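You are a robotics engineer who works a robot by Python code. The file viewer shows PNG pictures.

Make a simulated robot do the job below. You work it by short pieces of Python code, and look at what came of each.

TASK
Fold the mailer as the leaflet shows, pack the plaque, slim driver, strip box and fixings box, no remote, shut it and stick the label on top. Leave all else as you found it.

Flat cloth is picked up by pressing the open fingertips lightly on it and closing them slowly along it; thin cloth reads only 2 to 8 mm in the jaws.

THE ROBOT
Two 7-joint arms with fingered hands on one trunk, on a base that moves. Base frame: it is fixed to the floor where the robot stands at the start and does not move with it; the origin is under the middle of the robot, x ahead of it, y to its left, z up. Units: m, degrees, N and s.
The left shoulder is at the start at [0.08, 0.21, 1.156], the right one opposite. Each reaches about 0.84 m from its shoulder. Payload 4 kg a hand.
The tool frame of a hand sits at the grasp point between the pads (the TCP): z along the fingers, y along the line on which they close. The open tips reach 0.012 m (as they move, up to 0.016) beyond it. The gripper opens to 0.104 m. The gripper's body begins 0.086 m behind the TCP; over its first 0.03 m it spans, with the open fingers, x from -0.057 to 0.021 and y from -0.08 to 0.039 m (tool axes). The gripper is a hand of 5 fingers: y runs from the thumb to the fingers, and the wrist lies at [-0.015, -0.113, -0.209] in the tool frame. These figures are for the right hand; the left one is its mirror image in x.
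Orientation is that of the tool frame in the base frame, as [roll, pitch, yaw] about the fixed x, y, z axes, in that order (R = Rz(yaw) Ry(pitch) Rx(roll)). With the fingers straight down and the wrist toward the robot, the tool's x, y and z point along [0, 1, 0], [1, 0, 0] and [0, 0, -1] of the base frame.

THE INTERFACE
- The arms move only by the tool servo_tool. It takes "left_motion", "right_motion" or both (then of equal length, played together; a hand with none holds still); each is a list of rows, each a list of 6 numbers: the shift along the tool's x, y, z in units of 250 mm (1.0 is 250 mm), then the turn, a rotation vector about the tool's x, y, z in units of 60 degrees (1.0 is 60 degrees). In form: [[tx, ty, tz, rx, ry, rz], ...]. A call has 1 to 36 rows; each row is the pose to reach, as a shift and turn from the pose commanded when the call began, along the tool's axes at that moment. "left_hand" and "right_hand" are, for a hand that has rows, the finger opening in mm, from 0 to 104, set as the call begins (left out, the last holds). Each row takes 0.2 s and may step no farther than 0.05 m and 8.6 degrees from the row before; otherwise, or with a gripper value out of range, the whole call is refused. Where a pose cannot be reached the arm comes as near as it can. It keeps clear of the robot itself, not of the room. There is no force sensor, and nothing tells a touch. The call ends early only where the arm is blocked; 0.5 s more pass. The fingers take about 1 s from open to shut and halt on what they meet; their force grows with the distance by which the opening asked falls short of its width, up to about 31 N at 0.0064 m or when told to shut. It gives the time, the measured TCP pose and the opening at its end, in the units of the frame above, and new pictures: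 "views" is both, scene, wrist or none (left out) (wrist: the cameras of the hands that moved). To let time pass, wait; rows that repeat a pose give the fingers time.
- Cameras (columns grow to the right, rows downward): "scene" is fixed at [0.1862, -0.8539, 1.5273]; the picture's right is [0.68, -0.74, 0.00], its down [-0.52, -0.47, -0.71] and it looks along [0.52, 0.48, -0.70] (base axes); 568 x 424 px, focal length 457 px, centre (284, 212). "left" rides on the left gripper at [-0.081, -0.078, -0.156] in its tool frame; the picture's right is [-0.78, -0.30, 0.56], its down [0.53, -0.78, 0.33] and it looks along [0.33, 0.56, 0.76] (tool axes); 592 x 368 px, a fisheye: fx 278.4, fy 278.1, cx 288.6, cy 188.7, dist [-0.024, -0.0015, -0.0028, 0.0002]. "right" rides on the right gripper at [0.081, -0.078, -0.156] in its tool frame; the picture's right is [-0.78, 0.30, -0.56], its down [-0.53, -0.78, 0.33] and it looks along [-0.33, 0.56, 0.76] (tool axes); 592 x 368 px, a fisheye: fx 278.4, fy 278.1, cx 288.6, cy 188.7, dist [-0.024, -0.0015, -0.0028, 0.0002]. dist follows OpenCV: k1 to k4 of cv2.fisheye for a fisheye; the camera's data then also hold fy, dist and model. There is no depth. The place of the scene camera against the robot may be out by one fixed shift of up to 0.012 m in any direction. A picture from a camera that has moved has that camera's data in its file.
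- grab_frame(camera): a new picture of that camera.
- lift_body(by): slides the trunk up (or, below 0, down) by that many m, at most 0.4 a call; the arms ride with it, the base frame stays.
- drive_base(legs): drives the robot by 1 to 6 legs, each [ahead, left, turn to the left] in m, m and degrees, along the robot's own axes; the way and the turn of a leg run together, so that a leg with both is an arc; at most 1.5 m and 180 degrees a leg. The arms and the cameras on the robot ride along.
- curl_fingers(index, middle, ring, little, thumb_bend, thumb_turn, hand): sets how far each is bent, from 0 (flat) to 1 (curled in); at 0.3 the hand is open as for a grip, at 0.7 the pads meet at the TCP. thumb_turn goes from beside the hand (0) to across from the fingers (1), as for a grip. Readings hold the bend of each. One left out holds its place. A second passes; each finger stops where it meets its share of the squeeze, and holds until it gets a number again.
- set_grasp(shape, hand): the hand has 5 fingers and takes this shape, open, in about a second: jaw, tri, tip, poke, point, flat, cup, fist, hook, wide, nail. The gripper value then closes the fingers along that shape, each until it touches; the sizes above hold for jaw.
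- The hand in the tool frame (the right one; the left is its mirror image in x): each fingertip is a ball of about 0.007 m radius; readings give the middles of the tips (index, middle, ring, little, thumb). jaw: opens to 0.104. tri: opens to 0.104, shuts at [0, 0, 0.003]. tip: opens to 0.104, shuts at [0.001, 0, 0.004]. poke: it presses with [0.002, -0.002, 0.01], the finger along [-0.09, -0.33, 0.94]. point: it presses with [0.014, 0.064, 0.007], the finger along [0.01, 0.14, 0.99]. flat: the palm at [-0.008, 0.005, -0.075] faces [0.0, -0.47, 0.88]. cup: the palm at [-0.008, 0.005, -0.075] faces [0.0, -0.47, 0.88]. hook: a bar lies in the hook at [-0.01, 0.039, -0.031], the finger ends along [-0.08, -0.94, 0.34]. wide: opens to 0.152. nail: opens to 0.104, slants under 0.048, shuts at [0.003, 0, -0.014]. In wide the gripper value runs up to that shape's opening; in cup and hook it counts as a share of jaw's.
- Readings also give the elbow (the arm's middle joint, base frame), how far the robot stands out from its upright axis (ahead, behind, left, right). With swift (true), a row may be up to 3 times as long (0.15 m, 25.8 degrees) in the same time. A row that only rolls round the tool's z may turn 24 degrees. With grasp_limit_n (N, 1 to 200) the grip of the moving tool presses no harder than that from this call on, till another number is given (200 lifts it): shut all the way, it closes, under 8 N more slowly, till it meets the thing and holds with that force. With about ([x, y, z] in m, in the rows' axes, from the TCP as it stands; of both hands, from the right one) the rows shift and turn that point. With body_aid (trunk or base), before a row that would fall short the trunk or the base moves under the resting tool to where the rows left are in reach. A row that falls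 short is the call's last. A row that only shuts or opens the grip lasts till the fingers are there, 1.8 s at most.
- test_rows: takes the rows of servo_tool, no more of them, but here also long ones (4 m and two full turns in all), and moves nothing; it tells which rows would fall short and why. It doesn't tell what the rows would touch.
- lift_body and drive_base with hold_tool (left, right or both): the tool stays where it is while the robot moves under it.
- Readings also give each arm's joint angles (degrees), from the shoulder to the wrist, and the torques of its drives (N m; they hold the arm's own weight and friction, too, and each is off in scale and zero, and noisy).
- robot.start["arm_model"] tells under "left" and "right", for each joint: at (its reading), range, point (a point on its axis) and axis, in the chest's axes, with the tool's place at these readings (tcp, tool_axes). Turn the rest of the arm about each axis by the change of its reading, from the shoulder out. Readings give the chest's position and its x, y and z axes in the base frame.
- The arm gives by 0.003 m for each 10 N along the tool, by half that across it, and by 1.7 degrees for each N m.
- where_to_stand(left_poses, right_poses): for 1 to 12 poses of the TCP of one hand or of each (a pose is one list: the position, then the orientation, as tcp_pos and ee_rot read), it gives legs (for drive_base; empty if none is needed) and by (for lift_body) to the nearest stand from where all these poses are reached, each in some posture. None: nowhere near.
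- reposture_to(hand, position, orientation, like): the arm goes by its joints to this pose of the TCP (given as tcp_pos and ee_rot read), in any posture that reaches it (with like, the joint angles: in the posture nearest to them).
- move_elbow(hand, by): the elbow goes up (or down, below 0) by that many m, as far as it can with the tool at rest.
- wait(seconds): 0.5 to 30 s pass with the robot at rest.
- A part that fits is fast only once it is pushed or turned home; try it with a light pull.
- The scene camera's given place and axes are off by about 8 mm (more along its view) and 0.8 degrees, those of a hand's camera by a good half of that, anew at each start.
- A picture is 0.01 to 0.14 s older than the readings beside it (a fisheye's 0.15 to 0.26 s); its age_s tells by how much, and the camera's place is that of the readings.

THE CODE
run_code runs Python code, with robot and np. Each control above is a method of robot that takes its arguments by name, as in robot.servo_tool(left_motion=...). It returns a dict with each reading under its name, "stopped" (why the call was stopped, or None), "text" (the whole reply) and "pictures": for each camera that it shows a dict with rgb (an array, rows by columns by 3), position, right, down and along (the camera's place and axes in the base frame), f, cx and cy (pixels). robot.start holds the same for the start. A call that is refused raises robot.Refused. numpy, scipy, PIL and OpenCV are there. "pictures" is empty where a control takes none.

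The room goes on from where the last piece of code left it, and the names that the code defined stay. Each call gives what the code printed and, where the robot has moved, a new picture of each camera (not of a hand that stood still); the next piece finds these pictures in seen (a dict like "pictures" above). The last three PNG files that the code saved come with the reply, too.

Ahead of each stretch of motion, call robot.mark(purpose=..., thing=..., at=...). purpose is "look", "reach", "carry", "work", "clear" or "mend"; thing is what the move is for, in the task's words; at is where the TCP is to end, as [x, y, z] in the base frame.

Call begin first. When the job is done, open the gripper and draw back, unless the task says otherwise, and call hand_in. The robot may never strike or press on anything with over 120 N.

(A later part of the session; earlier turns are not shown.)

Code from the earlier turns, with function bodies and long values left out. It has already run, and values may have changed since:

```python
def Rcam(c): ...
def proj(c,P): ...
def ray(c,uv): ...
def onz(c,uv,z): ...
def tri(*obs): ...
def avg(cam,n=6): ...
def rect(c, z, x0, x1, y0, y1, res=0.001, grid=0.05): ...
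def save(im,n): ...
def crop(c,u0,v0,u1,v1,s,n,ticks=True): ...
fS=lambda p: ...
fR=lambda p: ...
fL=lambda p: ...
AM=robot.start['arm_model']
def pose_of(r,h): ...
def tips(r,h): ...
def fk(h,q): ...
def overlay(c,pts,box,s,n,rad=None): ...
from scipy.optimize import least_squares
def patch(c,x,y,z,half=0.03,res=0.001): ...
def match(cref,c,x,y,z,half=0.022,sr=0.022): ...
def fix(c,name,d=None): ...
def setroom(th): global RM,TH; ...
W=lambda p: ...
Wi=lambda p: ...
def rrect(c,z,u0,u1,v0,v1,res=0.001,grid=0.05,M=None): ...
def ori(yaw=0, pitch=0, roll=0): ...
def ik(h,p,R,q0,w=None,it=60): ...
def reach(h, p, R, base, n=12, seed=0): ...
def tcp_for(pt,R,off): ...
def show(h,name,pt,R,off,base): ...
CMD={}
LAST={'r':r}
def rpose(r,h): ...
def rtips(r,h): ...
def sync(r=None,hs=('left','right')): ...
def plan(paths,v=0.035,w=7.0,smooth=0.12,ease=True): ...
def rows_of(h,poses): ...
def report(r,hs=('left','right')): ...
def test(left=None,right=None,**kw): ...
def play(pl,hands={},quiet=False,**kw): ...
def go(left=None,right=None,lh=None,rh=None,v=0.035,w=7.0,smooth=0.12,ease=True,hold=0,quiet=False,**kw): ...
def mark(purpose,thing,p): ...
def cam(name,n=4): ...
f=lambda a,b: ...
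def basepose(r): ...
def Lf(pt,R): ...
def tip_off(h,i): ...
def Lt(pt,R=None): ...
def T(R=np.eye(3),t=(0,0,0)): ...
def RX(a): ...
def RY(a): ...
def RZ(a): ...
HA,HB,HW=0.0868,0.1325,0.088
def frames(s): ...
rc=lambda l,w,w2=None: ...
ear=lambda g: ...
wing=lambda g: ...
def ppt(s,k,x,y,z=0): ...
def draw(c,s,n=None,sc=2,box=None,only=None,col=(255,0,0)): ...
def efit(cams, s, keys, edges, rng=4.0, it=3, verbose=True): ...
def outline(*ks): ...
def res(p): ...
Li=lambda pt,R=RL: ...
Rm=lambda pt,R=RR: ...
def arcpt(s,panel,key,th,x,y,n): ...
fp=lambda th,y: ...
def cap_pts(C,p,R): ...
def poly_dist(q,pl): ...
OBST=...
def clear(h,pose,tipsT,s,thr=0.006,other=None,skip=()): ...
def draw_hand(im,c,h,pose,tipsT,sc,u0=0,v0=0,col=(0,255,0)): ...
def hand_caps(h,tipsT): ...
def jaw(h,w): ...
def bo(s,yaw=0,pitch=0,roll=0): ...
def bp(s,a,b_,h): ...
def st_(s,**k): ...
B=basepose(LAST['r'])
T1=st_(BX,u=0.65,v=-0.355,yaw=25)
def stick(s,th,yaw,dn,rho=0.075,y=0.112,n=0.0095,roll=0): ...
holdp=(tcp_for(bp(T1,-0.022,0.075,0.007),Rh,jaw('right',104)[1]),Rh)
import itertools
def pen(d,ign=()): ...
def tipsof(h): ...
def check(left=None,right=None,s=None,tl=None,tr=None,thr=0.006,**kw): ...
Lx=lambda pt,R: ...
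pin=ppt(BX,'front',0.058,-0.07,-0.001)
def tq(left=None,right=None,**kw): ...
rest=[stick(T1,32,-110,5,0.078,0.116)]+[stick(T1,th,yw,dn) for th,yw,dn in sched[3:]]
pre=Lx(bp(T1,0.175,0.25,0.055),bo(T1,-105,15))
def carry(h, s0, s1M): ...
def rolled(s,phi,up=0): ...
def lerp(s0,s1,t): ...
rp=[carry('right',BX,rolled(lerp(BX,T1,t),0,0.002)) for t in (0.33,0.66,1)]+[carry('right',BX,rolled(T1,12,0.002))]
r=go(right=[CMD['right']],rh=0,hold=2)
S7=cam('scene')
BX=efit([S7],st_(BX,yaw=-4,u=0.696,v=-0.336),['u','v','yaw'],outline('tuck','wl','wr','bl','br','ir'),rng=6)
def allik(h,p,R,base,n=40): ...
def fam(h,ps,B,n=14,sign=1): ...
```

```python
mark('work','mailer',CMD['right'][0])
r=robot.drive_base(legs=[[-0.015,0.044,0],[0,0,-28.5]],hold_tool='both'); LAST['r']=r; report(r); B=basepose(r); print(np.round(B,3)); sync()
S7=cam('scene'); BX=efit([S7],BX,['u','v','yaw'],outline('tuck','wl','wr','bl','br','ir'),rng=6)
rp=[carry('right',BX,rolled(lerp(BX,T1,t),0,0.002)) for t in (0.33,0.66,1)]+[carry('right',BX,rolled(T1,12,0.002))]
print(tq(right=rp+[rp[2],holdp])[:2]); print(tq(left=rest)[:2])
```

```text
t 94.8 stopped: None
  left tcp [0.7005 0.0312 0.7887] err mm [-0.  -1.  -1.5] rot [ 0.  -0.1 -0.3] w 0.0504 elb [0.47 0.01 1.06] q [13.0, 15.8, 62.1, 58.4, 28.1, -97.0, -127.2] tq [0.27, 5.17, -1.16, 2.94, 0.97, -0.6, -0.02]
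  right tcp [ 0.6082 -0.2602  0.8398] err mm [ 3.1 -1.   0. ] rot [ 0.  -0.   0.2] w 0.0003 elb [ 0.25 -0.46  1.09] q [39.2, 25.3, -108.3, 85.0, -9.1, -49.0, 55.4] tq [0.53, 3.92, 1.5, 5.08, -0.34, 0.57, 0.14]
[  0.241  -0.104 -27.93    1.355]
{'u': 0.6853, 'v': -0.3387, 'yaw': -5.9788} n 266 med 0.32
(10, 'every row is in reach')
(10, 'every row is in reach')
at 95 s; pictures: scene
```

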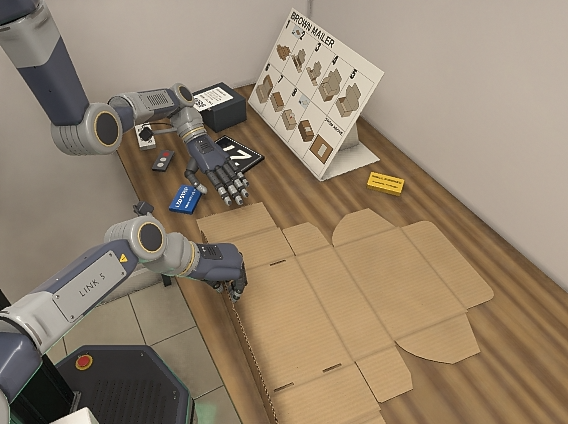

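```python
B0=dict(BX)
mark('work','mailer',rp[2][0])
r=go(right=rp[:3],v=0.012,w=4)
S7=cam('scene'); draw(S7,T1,'a.png',3,(120,150,520,424))
```

```text
t 97.1 stopped: None
  left tcp [0.7004 0.0306 0.7893] err mm [-0.2 -0.7  0.6] rot [0.1 0.  0. ] w 0.0504 elb [0.47 0.01 1.06] q [12.9, 15.7, 62.1, 58.5, 28.1, -97.0, -127.2] tq [0.46, 4.71, -1.03, 2.98, 0.98, -0.58, -0.01]
  right tcp [ 0.5411 -0.3275  0.8418] err mm [-2.3 -0.1 -0. ] rot [0.  0.4 0. ] w 0.0003 elb [ 0.26 -0.58  1.21] q [47.8, 58.1, -134.5, 91.3, 15.5, -16.9, 42.1] tq [0.2, 7.04, 3.22, 4.05, -0.18, 0.66, -0.01]
at 97 s; pictures: scene, right, a.png
```

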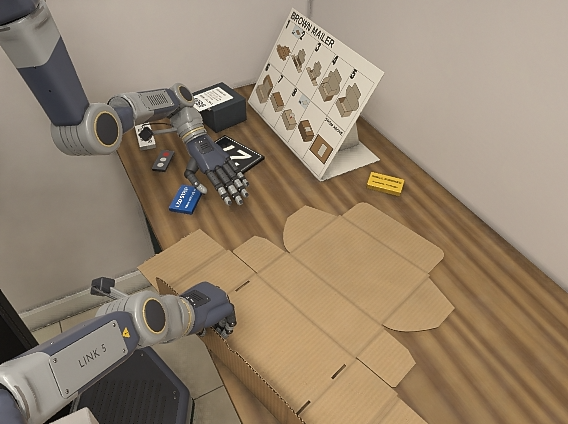

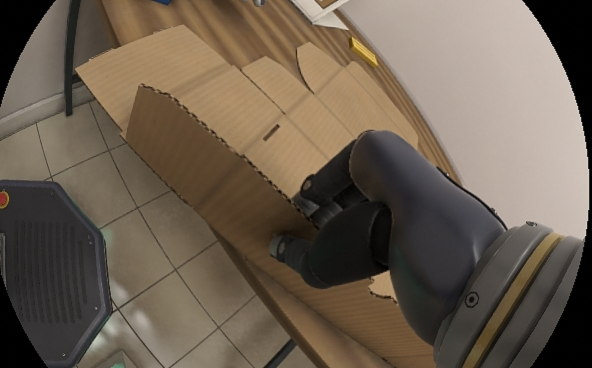

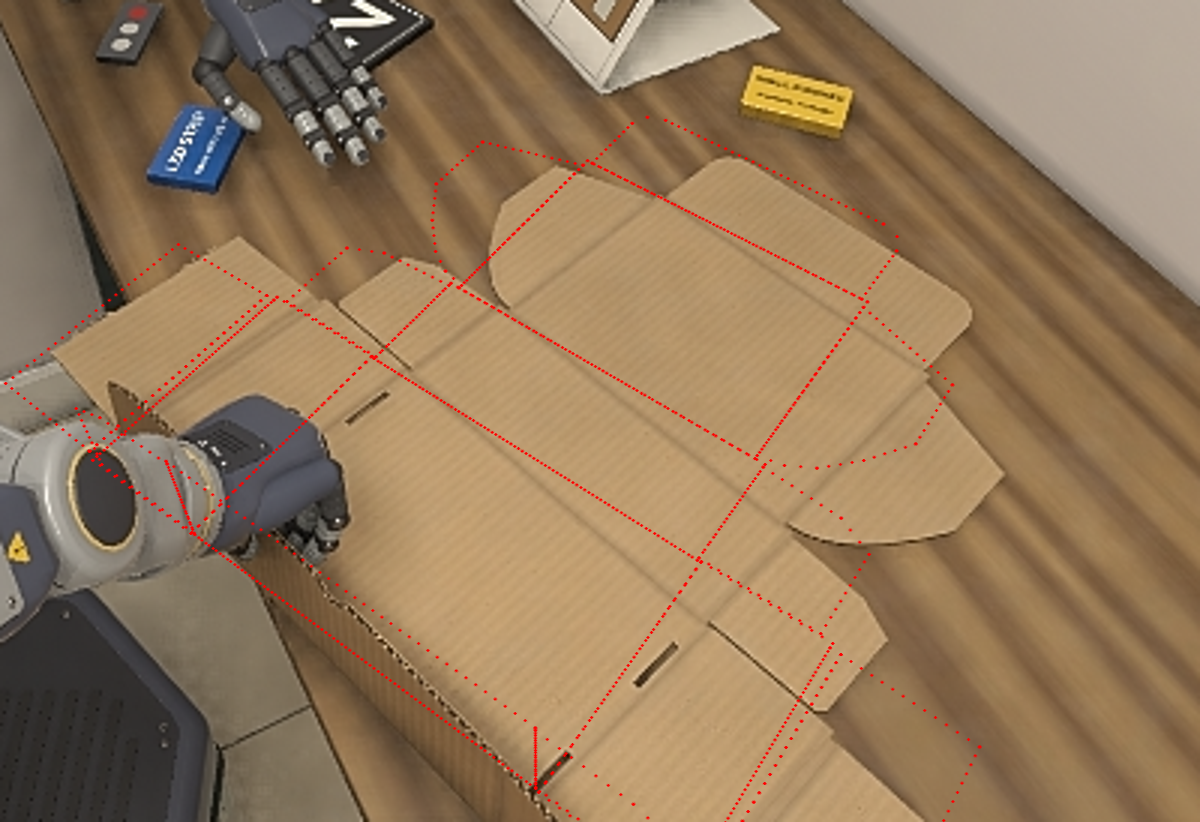

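```python
def from2(c,s,uv1,ab1,uv2,ab2,z=0.782):
    p1=Wi(onz(c,uv1,z))[:2]; p2=Wi(onz(c,uv2,z))[:2]; d=p2-p1; e=np.array(ab2)-np.array(ab1)
    yaw=np.degrees(np.arctan2(d[1],d[0])-np.arctan2(e[1],e[0])); yaw=(yaw+180)%360-180
    cc=(p1+p2)/2-RZ(yaw)[:2,:2]@((np.array(ab1)+np.array(ab2))/2); return st_(s,u=cc[0],v=cc[1],yaw=yaw)
f=lambda x,y:(120+x/3-.5,150+y/3-.5)
b=from2(S7,BX,f(709,623),(HA,-0.131),f(411,369),(HA,0.131))
BX=efit([S7],b,['u','v','yaw'],outline('tuck','wl','wr','bl','br','il'),rng=4); draw(S7,BX,'a.png',3,(120,150,520,424))
print(LAST['r']['right_fingertips'])
B=basepose(LAST['r'])
for th,yw,dn in [(32,-110,5),(50,-112,8),(70,-112,18),(90,-112,20)]:
    o=reach('left',*stick(BX,th,yw,dn),B,n=4); print(th,o[0][1].round(0) if o else None)
```

```text
{'u': 0.6442, 'v': -0.3722, 'yaw': 16.2755} n 329 med 0.26
[[0.0066, 0.0024, 0.0049], [-0.0118, 0.0001, 0.0023], [-0.0269, -0.0012, -0.0011], [-0.0416, -0.0005, -0.0134], [0.0002, -0.0088, 0.0021]]
32 None
50 [  11.   33.   50.   27.   24.  -81. -127.]
70 [  -6.   24.   48.   54.   27.  -85. -111.]
90 [ -15.   19.   49.   63.   30.  -85. -105.]
at 97 s; pictures: a.png
```

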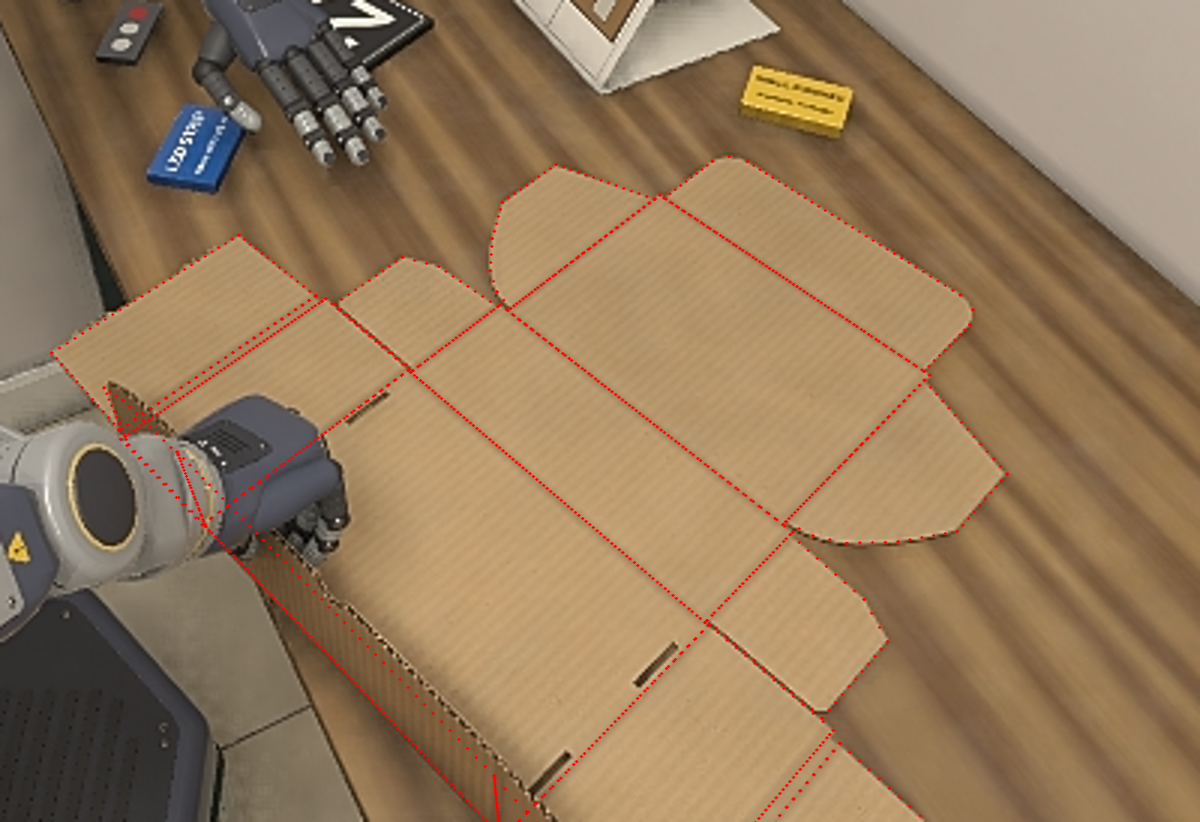

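```python
p,R=CMD['right']; pc=p.copy()
c_=pc[:2]+RZ(6)[:2,:2]@(np.array([BX['u'],BX['v']])-pc[:2])
T2=st_(BX,u=c_[0],v=c_[1]+0.005,yaw=BX['yaw']+6); print(T2['u'],T2['v'],T2['yaw'])
flatpose=carry('right',BX,rolled(T2,0,0.0))
rp=[flatpose,carry('right',BX,rolled(T2,13,0.0))]
print(tq(right=rp)[:2])
mark('work','mailer',rp[-1][0])
r=go(right=rp,v=0.01,w=3)
S7=cam('scene'); L5=cam('left')
_fr=frames
def frames(s):
    F={}; F['floor']=T(RZ(s['yaw'])@RY(-s['tilt']),(s['u'],s['v'],s['z']))@T(np.eye(3),(0,-HB,0))@T(RX(s.get('roll',0)))@T(np.eye(3),(0,HB,0))
    ch=lambda par,t,hd,ang: F[par]@T(RZ(hd),t)@T(RY(-ang))
    F['front']=ch('floor',(-HA,0,0),180,s['front']); F['back']=ch('floor',(HA,0,0),0,s['back'])
    F['fl']=ch('front',(0,-0.130,0),-90,s['fl']); F['fr']=ch('front',(0,0.130,0),90,s['fr'])
    F['bl']=ch('back',(0,0.130,0),90,s['bl']); F['br']=ch('back',(0,-0.130,0),-90,s['br'])
    F['lid']=ch('back',(0.0875,0,0),0,s['lid']); F['tuck']=ch('lid',(0.1695,0,0),0,s['tuck'])
    F['wl']=ch('lid',(0,0.1225,0),90,s['wl']); F['wr']=ch('lid',(0,-0.1225,0),-90,s['wr'])
    for k,sg in (('l',1),('r',-1)):
        F['s'+k]=ch('floor',(0,sg*HB,0),90*sg,s['s'+k]); F['m'+k]=ch('s'+k,(0.0895,0,0),0,s['m'+k]); F['i'+k]=ch('m'+k,(0.007,0,0),0,s['i'+k])
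    return F
b=st_(T2,roll=12,sr=10); draw(S7,b,'a.png',3,(120,130,520,424)); draw(L5,b,'b.png',3,(130,0,592,250))
```

```text
0.6483269369844173 -0.35640052153850826 22.275508422298785
(4, 'every row is in reach')
t 99.2 stopped: None
  left tcp [0.7005 0.0305 0.7892] err mm [-0.1 -0.8  0.5] rot [0.1 0.  0. ] w 0.0505 elb [0.47 0.01 1.06] q [12.9, 15.7, 62.1, 58.5, 28.2, -97.0, -127.2] tq [0.42, 4.93, -1.08, 3.05, 0.97, -0.6, -0.02]
  right tcp [ 0.5478 -0.3389  0.8849] err mm [-2.8  0.7 -1.2] rot [ 0.3 -0.  -0.1] w 0.0003 elb [ 0.33 -0.6   1.31] q [35.7, 77.6, -143.4, 87.5, 31.3, 10.1, 52.3] tq [-0.16, 10.24, 3.66, 2.44, 0.19, 0.97, 0.12]
at 99 s; pictures: scene, right, a.png, b.png
```

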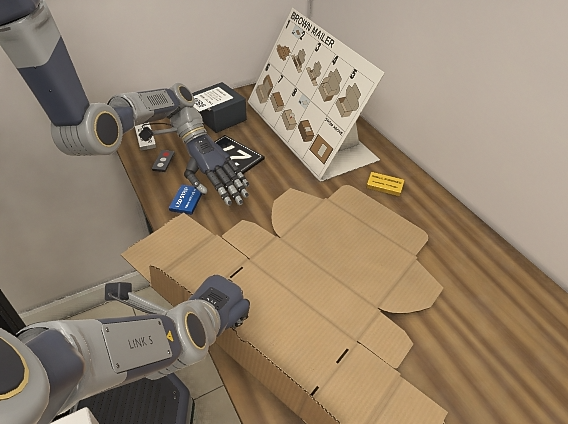

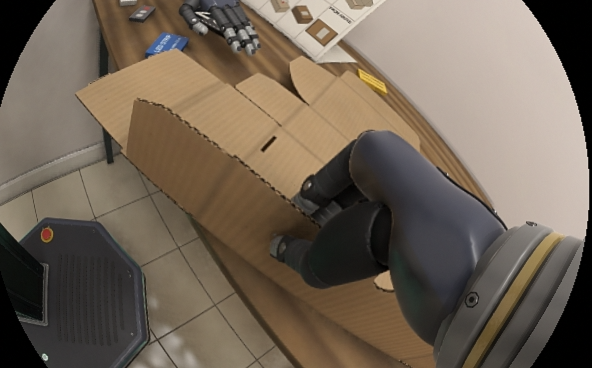

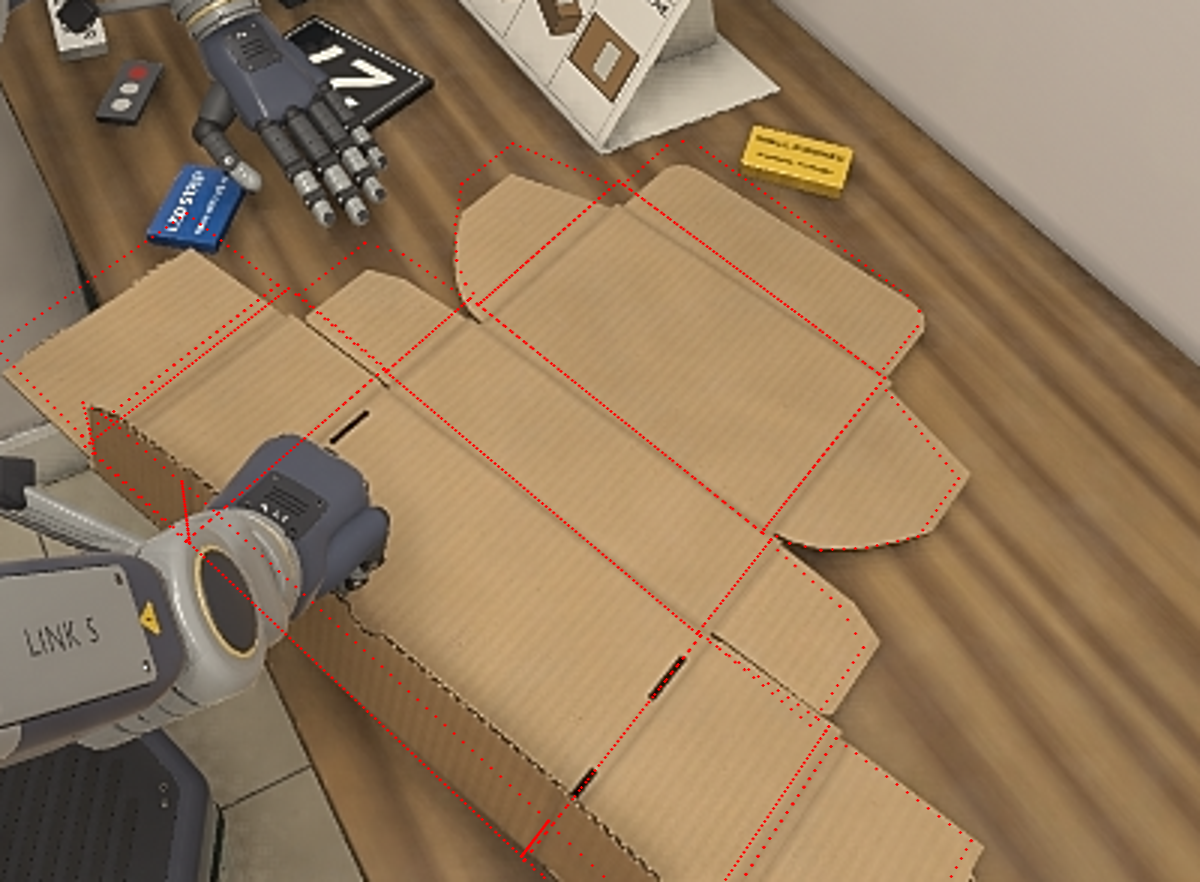

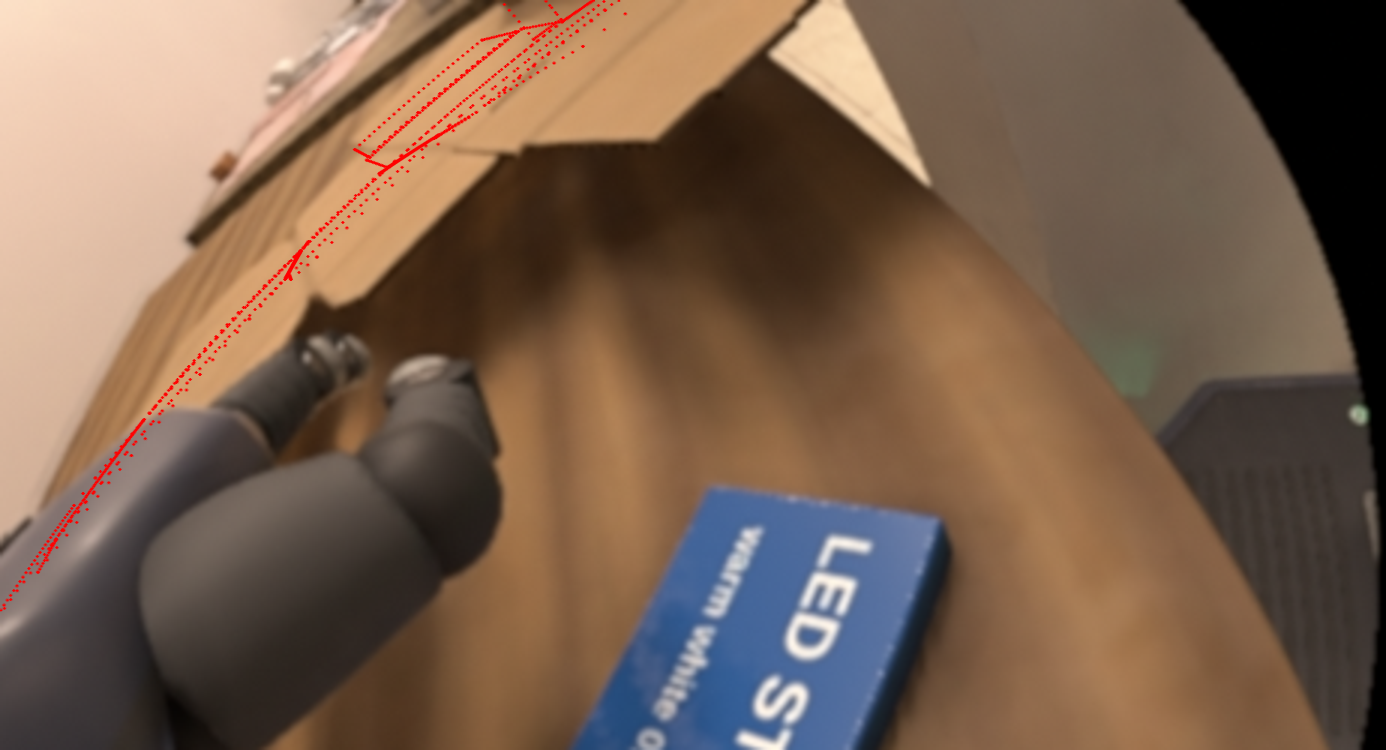

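```python
def pfit(s,keys,obs,prior=0.02):
    sc=np.array([0.001 if k in('u','v','z') else 1.0 for k in keys]); x0=np.array([s.get(k,0) for k in keys],float)
    def f(x):
        s2=dict(s); s2.update(zip(keys,x0+x*sc)); F=frames(s2)
        return np.concatenate([proj(c,W((F[k]@[xy[0],xy[1],0,1])[:3]))[0]-uv for c,k,xy,uv in obs]+[x*prior])
    so=least_squares(f,np.zeros(len(keys))); s=dict(s); s.update(zip(keys,map(float,x0+so.x*sc)))
    print({k:round(s[k],4) for k in keys},'res',np.abs(so.fun[:2*len(obs)]).reshape(-1,2).max(1).round(1)); return s
R5=cam('right')
f=lambda x,y:(120+x/3-.5,130+y/3-.5); g=lambda x,y:(130+x/3-.5,y/3-.5)
ob=[(S7,'floor',(HA,0.131),f(388,386)),(S7,'floor',(HA,-0.131),f(711,634)),(S7,'il',(0.087,-0.081),f(190,251)),(S7,'il',(0.087,0.081),f(4,372)),(S7,'lid',(0.1695,0.12),f(622,205)),(S7,'lid',(0.1695,-0.12),f(891,381)),
(S7,'wl',(0.08,-0.136),f(510,175)),(S7,'wr',(0.08,0.136),f(968,473)),(S7,'bl',(0.0835,-0.068),f(368,269)),(L5,'il',(0.087,-0.081),g(657,140)),(L5,'bl',(0.0835,-0.068),g(360,298)),(L5,'bl',(0.0835,-0.002),g(500,155)),(R5,'il',(0.087,0.081),(76,94)),(R5,'il',(0.087,-0.081),(183,50))]
b=pfit(st_(b,sr=2),['u','v','z','yaw','roll','tilt','back','lid','sl'],ob)
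b=efit([S7,R5],b,['u','v','z','yaw','roll','tilt','back','lid','sl','sr','front'],outline('tuck','wl','wr','bl','br','il','ir','fl')+[('front',(HW,0.02),(HW,0.13))],rng=3)
draw(S7,b,'a.png',3,(120,130,520,424)); draw(L5,b,'b.png',3,(130,0,592,250))
print('heights',[ (k,round(ppt(b,k,x,y)[2]-0.782,4)) for k,x,y in [('back',0.07,0.116),('bl',0.0835,-0.05),('wl',0.08,-0.075),('floor',HA,-HB),('floor',-HA,-HB),('tuck',0.08,-0.1),('tuck',0.08,0.1)]])
```

```text
{'u': 0.6538, 'v': -0.3677, 'z': 0.7951, 'yaw': 23.4371, 'roll': 7.5207, 'tilt': -3.5209, 'back': 0.7469, 'lid': 0.4423, 'sl': -0.8989} res [1.9 2.1 1.3 0.7 0.3 0.6 1.  1.5 0.6 0.7 0.9 0.2 0.5 6.1]
{'u': 0.6484, 'v': -0.3661, 'z': 0.8036, 'yaw': 22.5904, 'roll': 6.1694, 'tilt': -3.39, 'back': -0.5278, 'lid': 2.238, 'sl': -0.6993, 'sr': 0.7452, 'front': 89.3422} n 696 med 0.29
heights [('back', np.float64(0.0384)), ('bl', np.float64(0.0502)), ('wl', np.float64(0.0442)), ('floor', np.float64(0.0165)), ('floor', np.float64(0.0268)), ('tuck', np.float64(0.0066)), ('tuck', np.float64(0.0281))]
at 99 s; pictures: a.png, b.png
```

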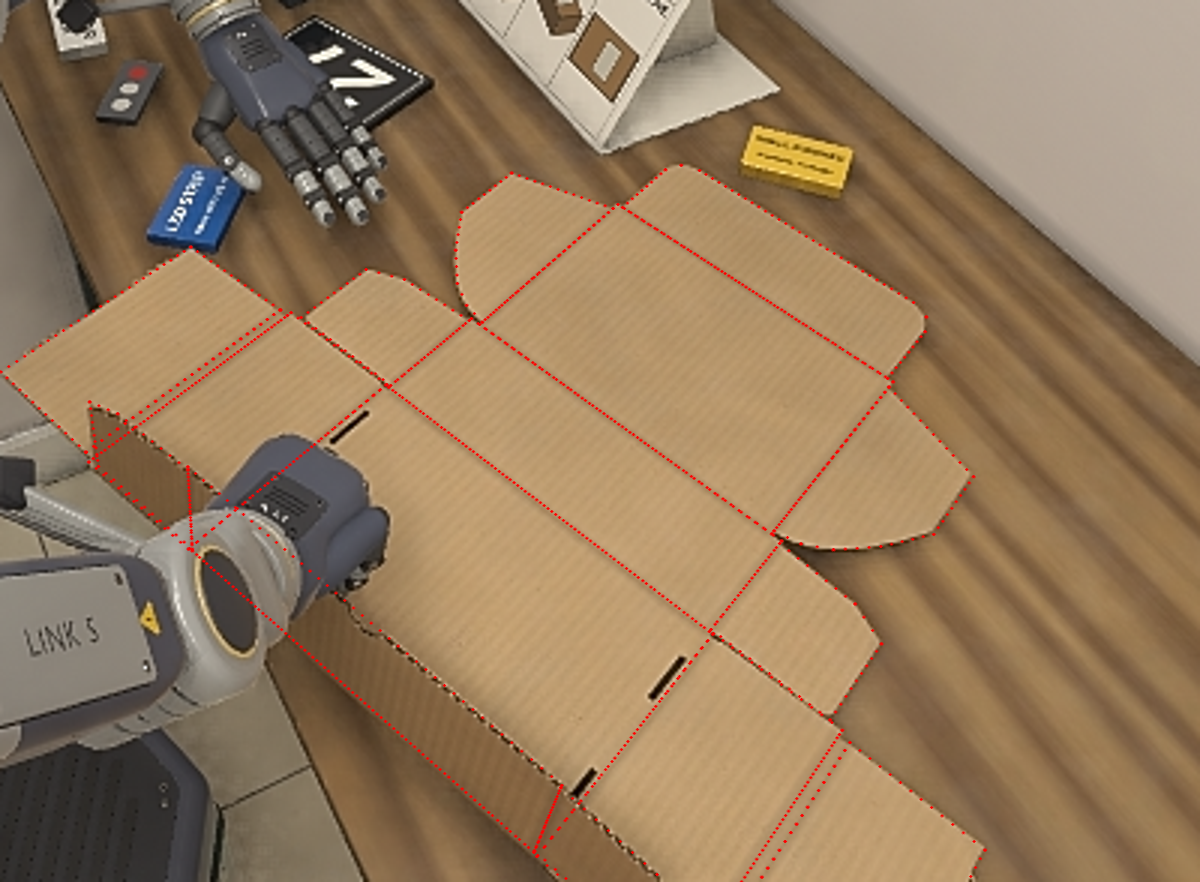

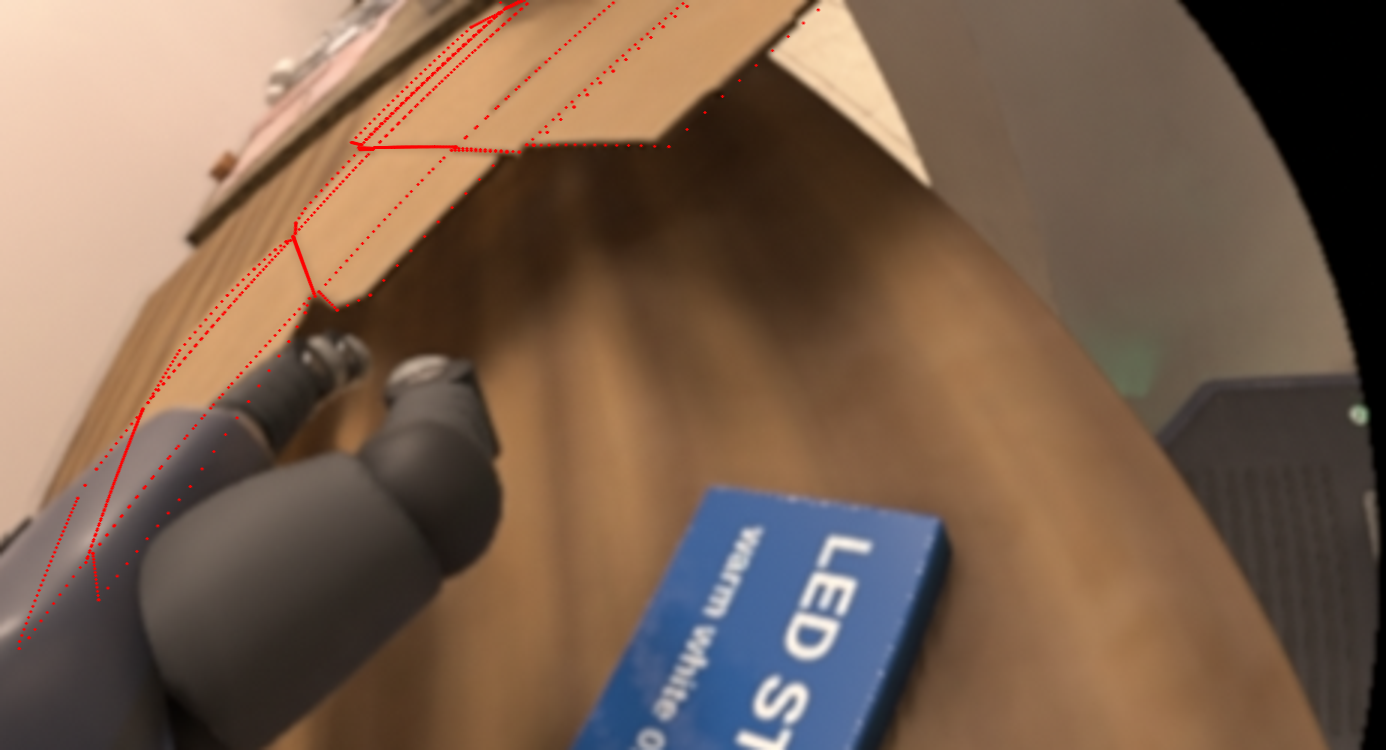

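```python
BT=b
_hc=hand_caps
def hand_caps(h,tipsT,_hc=_hc):
    C=_hc(h,tipsT); m=1 if h=='right' else -1; t=np.array(tipsT[4])
    if m*t[0]>0.025:
        C=C[:-2]; b0=np.array([m*0.016,-0.028,-0.088]); d=t-b0; l=np.linalg.norm(d); k=np.sqrt(max(0,0.10**2-l*l))/2
        mid=b0+0.45*d+np.array([m*0.9*k,-0.2*k,0]); ip=b0+0.78*d+np.array([m*0.6*k,0,0])
        C+=[(b0,mid,0.013,'thumb'),(mid,ip,0.0095,'tt'),(ip,t,0.0085,'tt')]
    return C
r=LAST['r']; im=draw(S7,BX,None,7,(150,100,290,230),only=[' ']); save(draw_hand(im,S7,'left',rpose(r,'left'),r['left_fingertips'],7,150,100),'a.png')
LT=tipsof('left'); LI=np.array(LT[0]); B=basepose(r); Blow=(B[0],B[1],B[2],B[3]-0.02)
T3=st_(BX,u=0.648,v=-0.361,yaw=22.5,front=86)
for th in (27,36,50,70,90,115,136):
    s=frames(st_(T3,back=th)); best=[]
    for yw,dn,ro in itertools.product((-104,-112,-120,-128),(0,5,12,20,30),(0,-12,15,30)):
        ps=stick(T3,th,yw,dn,rho=0.076,y=0.118,roll=ro); d=clear('left',ps,LT,s)
        best.append((pen(d,('t0-back',))+0.3*abs(yw+104)+0.1*abs(ro),yw,dn,ro,d,ps))
    best.sort(key=lambda t:t[0])
    for x in best[:3]:
        o=reach('left',*x[5],Blow,n=2); print(th,x[:5],o[0][1].round(0) if o else None)
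```

```text
27 (17.2, -128, 0, 0, {'t0-back': 0, 't1-back': 5, 't0-bl': 2, 't0-lid': 3, 't1-lid': 5, 'palm-wl': 5, 'f0-wl': 2, 't0-wl': 3}) None
27 (28.8, -120, 0, 0, {'t0-back': 0, 'f0-bl': 6, 't0-bl': 1, 'tt-bl': 5, 't0-lid': 3, 'palm-wl': 3, 'f0-wl': 1, 't0-wl': 2}) None
27 (31.4, -128, 0, -12, {'t0-back': 0, 't0-bl': 2, 't0-lid': 3, 'f0-wl': 3, 't0-wl': 3, 't3-table': 0}) None
36 (8.2, -128, 0, 0, {'t0-back': 0, 't0-bl': 3, 't0-lid': 4, 'f0-wl': 6, 't0-wl': 5}) None
36 (8.8, -120, 0, 0, {'t0-back': 0, 't0-bl': 2, 'tt-bl': 5, 't0-lid': 4, 'f0-wl': 4, 't0-wl': 5}) None
36 (9.399999999999999, -128, 0, -12, {'t0-back': 0, 't0-bl': 3, 't0-lid': 4, 't0-wl': 5}) None
50 (5.8, -120, 0, 0, {'t0-back': 0, 't0-bl': 3, 'tt-bl': 5, 't0-lid': 5}) [  19.   35.   53.   20.   21.  -88. -134.]
50 (7.199999999999999, -128, 0, 0, {'t0-back': 0, 't0-bl': 4, 't0-lid': 5}) None
50 (7.199999999999999, -128, 5, 0, {'t0-back': 0, 't0-bl': 4, 't0-lid': 4, 't0-wl': 6}) [  21.   40.   44.   15.   18.  -87. -133.]
70 (4.8, -120, 0, 0, {'t0-back': 0, 't0-bl': 5, 'tt-bl': 4, 't0-lid': 6}) [   7.   29.   59.   36.   26.  -94. -130.]
70 (5.6000000000000005, -112, 20, -12, {'t0-back': 0, 't0-bl': 3, 'tt-bl': 3, 't0-lid': 4, 't0-wl': 5}) [ -8.  22.  52.  61.  25. -94. -98.]
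70 (5.6000000000000005, -112, 30, -12, {'t0-back': 0, 't0-bl': 3, 't0-lid': 3, 'f0-wl': 5, 't0-wl': 4, 'tt-wl': 5}) [ -7.  21.  41.  66.  21. -95. -89.]
90 (1.0, -104, 30, 0, {'t0-back': 0, 't0-bl': 3, 't0-lid': 4, 'f0-wl': 6, 't0-wl': 5}) [-35.   1.  53.  88.  33. -78. -75.]
90 (1.2000000000000002, -104, 20, -12, {'t0-back': 0, 't0-bl': 4, 'tt-bl': 4, 't0-lid': 5}) [-32.  10.  67.  75.  36. -88. -86.]
90 (2.2, -104, 30, -12, {'t0-back': 0, 't0-bl': 5, 't0-lid': 5, 'tt-wl': 3}) [-26.  12.  55.  79.  27. -91. -78.]
115 (0.0, -104, 30, 0, {'t0-back': 0, 't0-bl': 5, 't0-lid': 6}) [-44.  -8.  50.  92.  37. -71. -66.]
115 (1.0, -104, 20, 0, {'t0-back': 0, 't0-bl': 5, 'tt-bl': 3, 't0-lid': 6}) [-57. -16.  58.  87.  57. -59. -74.]
115 (1.2000000000000002, -104, 20, -12, {'t0-back': 0, 't0-bl': 5, 't0-lid': 6}) [-48.  -1.  67.  80.  48. -79. -78.]
136 (0.0, -104, 20, 0, {'t0-back': 0, 't0-bl': 5, 't0-lid': 6}) [-64. -23.  52.  87.  62. -47. -68.]
136 (0.0, -104, 30, 0, {'t0-back': 0, 't0-bl': 6, 't0-lid': 6}) [-51. -14.  47.  93.  40. -63. -59.]
136 (1.2000000000000002, -104, 12, -12, {'t0-back': 0, 't0-bl': 5, 'tt-bl': 4, 't0-lid': 6}) [-72. -22.  62.  75.  84. -52. -80.]
at 99 s; pictures: a.png
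```

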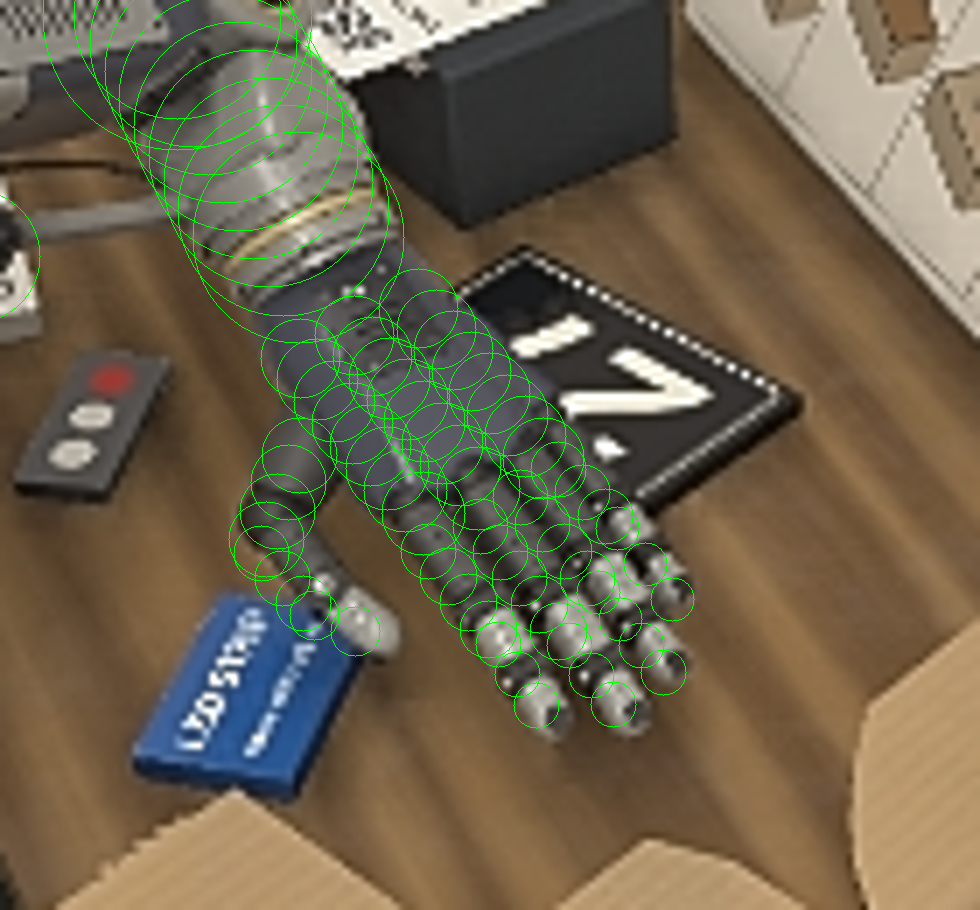

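```python
Rh=bo(T3,0,-4); holdp=(tcp_for(bp(T3,-0.024,0.075,0.007),Rh,jaw('right',96)[1]),Rh)
for dz,du in ((-0.04,0),(-0.07,0),(-0.03,0.03)):
    B2=(B[0]+du,B[1],B[2],B[3]+dz); print(B2)
    for th,yw,dn in ((25,-112,3),(25,-118,3),(36,-118,3)):
        o=reach('left',*stick(T3,th,yw,dn,0.076,0.118),B2,n=3); print('  ',th,yw,o[0][1].round(0) if o else None, o[0][3].round(2) if o else None)
    for nm,ps in (('now',CMD['right']),('flat',flatpose),('hold',holdp)): print('  ',nm,fam('right',ps,B2,n=8))
```

```text
(np.float64(0.24144499925268376), np.float64(-0.1052912737878668), np.float64(-27.922127104429702), np.float64(1.3146))
   25 -112 [  12.   30.   57.   32.   27.  -86. -130.] [0.77 0.08 0.88]
   25 -118 [  20.   35.   50.   21.   23.  -85. -133.] [0.8  0.07 0.88]
   36 -118 [  15.   32.   51.   30.   25.  -89. -130.] [0.8  0.07 0.9 ]
   now (np.float64(36.16831212372345), array([ 71.,  29., -96.,  94.,  66., -63., -41.]), array([ 0.17, -0.47,  1.05]))
   flat (np.float64(23.76424749013745), array([  83.,   24., -116.,   97.,   47.,  -52.,  -39.]), array([ 0.15, -0.44,  1.05]))
   hold (np.float64(28.054125912877893), array([  63.,   33., -119.,   91.,   27.,  -43.,    4.]), array([ 0.19, -0.5 ,  1.07]))
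(np.float64(0.24144499925268376), np.float64(-0.1052912737878668), np.float64(-27.922127104429702), np.float64(1.2846))
   25 -112 [   5.   27.   58.   43.   31.  -91. -124.] [0.77 0.08 0.88]
   25 -118 [  13.   32.   50.   34.   27.  -92. -127.] [0.8  0.07 0.88]
   36 -118 [   9.   30.   51.   41.   30.  -94. -124.] [0.8  0.07 0.9 ]
   now (np.float64(38.63136914801859), array([ 68.,  19., -82.,  98.,  58., -76., -42.]), array([ 0.18, -0.42,  1.  ]))
   flat (np.float64(26.17761708102215), array([  60.,   52., -121.,  102.,   50.,  -33.,   -7.]), array([ 0.2 , -0.57,  1.11]))
   hold (np.float64(30.206234124577435), array([  65.,   32., -117.,   97.,   28.,  -49.,    2.]), array([ 0.19, -0.49,  1.04]))
(np.float64(0.2714449992526837), np.float64(-0.1052912737878668), np.float64(-27.922127104429702), np.float64(1.3246))
   25 -112 [   5.   25.   64.   38.   28.  -88. -131.] [0.77 0.08 0.88]
   25 -118 [  13.   30.   59.   29.   21.  -88. -134.] [0.8  0.07 0.88]
   36 -118 [   8.   27.   58.   36.   26.  -91. -131.] [0.8  0.07 0.9 ]
   now (np.float64(23.438190247903833), array([  84.,   29., -107.,   97.,   66.,  -62.,  -44.]), array([ 0.17, -0.46,  1.06]))
   flat (np.float64(14.92601327642555), array([  61.,   55., -132.,   99.,   41.,  -22.,    2.]), array([ 0.23, -0.58,  1.17]))
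   hold (np.float64(17.95388756195564), array([  65.,   38., -129.,   94.,   23.,  -38.,   14.]), array([ 0.22, -0.52,  1.1 ]))
at 99 s; pictures: none, as the robot has not moved
```

```python
OBST['plaque']=((0.73,0.07,0.78),(0.885,0.255,0.792))
mark('reach','mailer back wall',stick(T3,25,-116,3,0.076,0.118)[0])
keep=dict(CMD)
r=robot.lift_body(by=-0.045,hold_tool='both'); LAST['r']=r; report(r); sync(); B=basepose(r); print(np.round(B,3))
S7=cam('scene'); R5=cam('right')
BT=efit([S7,R5],BT,['u','v','z','yaw','roll','tilt','lid','front'],outline('tuck','wl','wr','bl','br','il','ir','fl')+[('front',(HW,0.02),(HW,0.13))],rng=3)
s0=stick(T3,24,-116,3,0.076,0.118); d_=s0[1]@np.array([0,0.88,0.47]); d_[2]=0; d_/=np.linalg.norm(d_)
bdir=RZ(T3['yaw'])@[0,1,0]
lp=[(s0[0]+0.125*bdir+[0,0,0.004],s0[1]),s0]
p,R=CMD['right']; up=(p+[0,0,0.018],R)
BT2=st_(BT,z=BT['z']+0.0086,roll=BT['roll']+2.45,tilt=BT['tilt']-1.35)
check(lp,[up],BT2)
```

```text
t 100.6 stopped: None
  left tcp [0.6999 0.0308 0.7893] err mm [-0.6 -0.4  0.6] rot [0.1 0.  0. ] w 0.0505 elb [0.46 0.01 1.02] q [7.3, 13.4, 63.1, 69.6, 32.7, -102.9, -119.7] tq [1.06, 4.9, -1.2, 2.96, 0.95, -0.4, -0.06]
  right tcp [ 0.548  -0.3386  0.885 ] err mm [-2.6  1.  -1.1] rot [ 0.2 -0.1 -0.1] w 0.0003 elb [ 0.33 -0.6   1.3 ] q [36.2, 85.6, -142.3, 95.0, 33.6, 8.8, 54.6] tq [-0.07, 9.77, 3.37, 1.45, 0.05, 1.09, 0.0]
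[  0.241  -0.104 -27.922   1.31 ]
{'u': 0.6491, 'v': -0.3641, 'z': 0.8042, 'yaw': 23.4179, 'roll': 6.0134, 'tilt': -3.4607, 'lid': 2.1904, 'front': 89.3373} n 687 med 0.28
left 7 {'thumb-strip': (-7, 3), 'tt-strip': (-3, 3), 'palm-wl': (-1, 6)}
right 7 {'t0-front': (-7, 1), 't1-front': (-6, 2), 't2-front': (-6, 3), 't3-front': (-3, 1), 'tt-front': (-1, 0)}
7 rows: every row is in reach
left fingertips at the last pose, as now bent (base frame): [[0.648, -0.427, 0.804], [0.664, -0.446, 0.803], [0.688, -0.446, 0.804], [0.718, -0.429, 0.8], [0.646, -0.362, 0.801]]
right fingertips at the last pose, as now bent (base frame): [[0.409, -0.492, 0.901], [0.411, -0.508, 0.898], [0.413, -0.526, 0.898], [0.418, -0.542, 0.907], [0.398, -0.502, 0.901]]
at 101 s; pictures: scene
```

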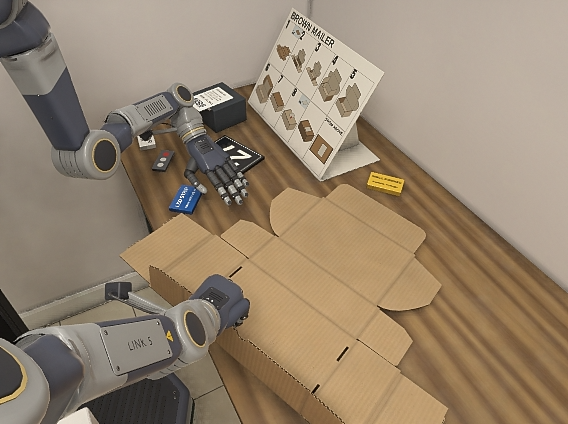

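```python
lp=[(s0[0]+0.125*bdir+[0,0,0.016],s0[1]),(s0[0]+0.06*bdir+[0,0,0.006],s0[1]),s0]
check(lp,[up],BT2)
mark('reach','mailer back wall',s0[0])
r=go(left=lp,right=[up],v=[0.025,0.02,0.015])
S7=cam('scene'); R5=cam('right'); L5=cam('left')
BT=efit([S7,R5],BT2,['u','v','z','yaw','roll','tilt','lid','front'],outline('tuck','wl','wr','bl','br','il','ir','fl')+[('front',(HW,0.02),(HW,0.13))],rng=4)
draw(S7,BT,'a.png',3,(120,130,520,424)); draw(L5,BT,'b.png',3,(130,0,592,250))
```

```text
left 7 {'thumb-strip': (0, 3), 'tt-strip': (4, 3), 'palm-wl': (-1, 6)}
right 7 {'t0-front': (-7, 1), 't1-front': (-6, 2), 't2-front': (-6, 3), 't3-front': (-3, 1), 'tt-front': (-1, 0)}
7 rows: every row is in reach
left fingertips at the last pose, as now bent (base frame): [[0.648, -0.427, 0.804], [0.664, -0.446, 0.803], [0.688, -0.446, 0.804], [0.718, -0.429, 0.8], [0.646, -0.362, 0.801]]
right fingertips at the last pose, as now bent (base frame): [[0.409, -0.492, 0.901], [0.411, -0.508, 0.898], [0.413, -0.526, 0.898], [0.418, -0.542, 0.907], [0.398, -0.502, 0.901]]
t 103.4 stopped: None
  left tcp [ 0.7683 -0.1158  0.74  ] err mm [ 1.5  0.1 -0.8] rot [ 0.1 -0.  -0.1] w 0.0505 elb [0.56 0.   1.05] q [16.5, 33.2, 54.0, 26.3, 22.9, -86.7, -131.3] tq [0.56, 8.25, -0.57, 2.07, 1.09, -0.73, -0.05]
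  right tcp [ 0.5479 -0.3389  0.9034] err mm [-0.1 -0.3  0.4] rot [ 0.1 -0.   0.1] w 0.0003 elb [ 0.33 -0.6   1.32] q [36.4, 88.9, -141.8, 97.9, 34.3, 8.6, 55.8] tq [0.08, 10.17, 3.26, 1.55, 0.09, 1.02, 0.01]
{'u': 0.6474, 'v': -0.3583, 'z': 0.8125, 'yaw': 25.2201, 'roll': 8.2429, 'tilt': -4.4365, 'lid': 2.2582, 'front': 88.3961} n 670 med 0.31
at 103 s; pictures: scene, right, left, a.png, b.png
```

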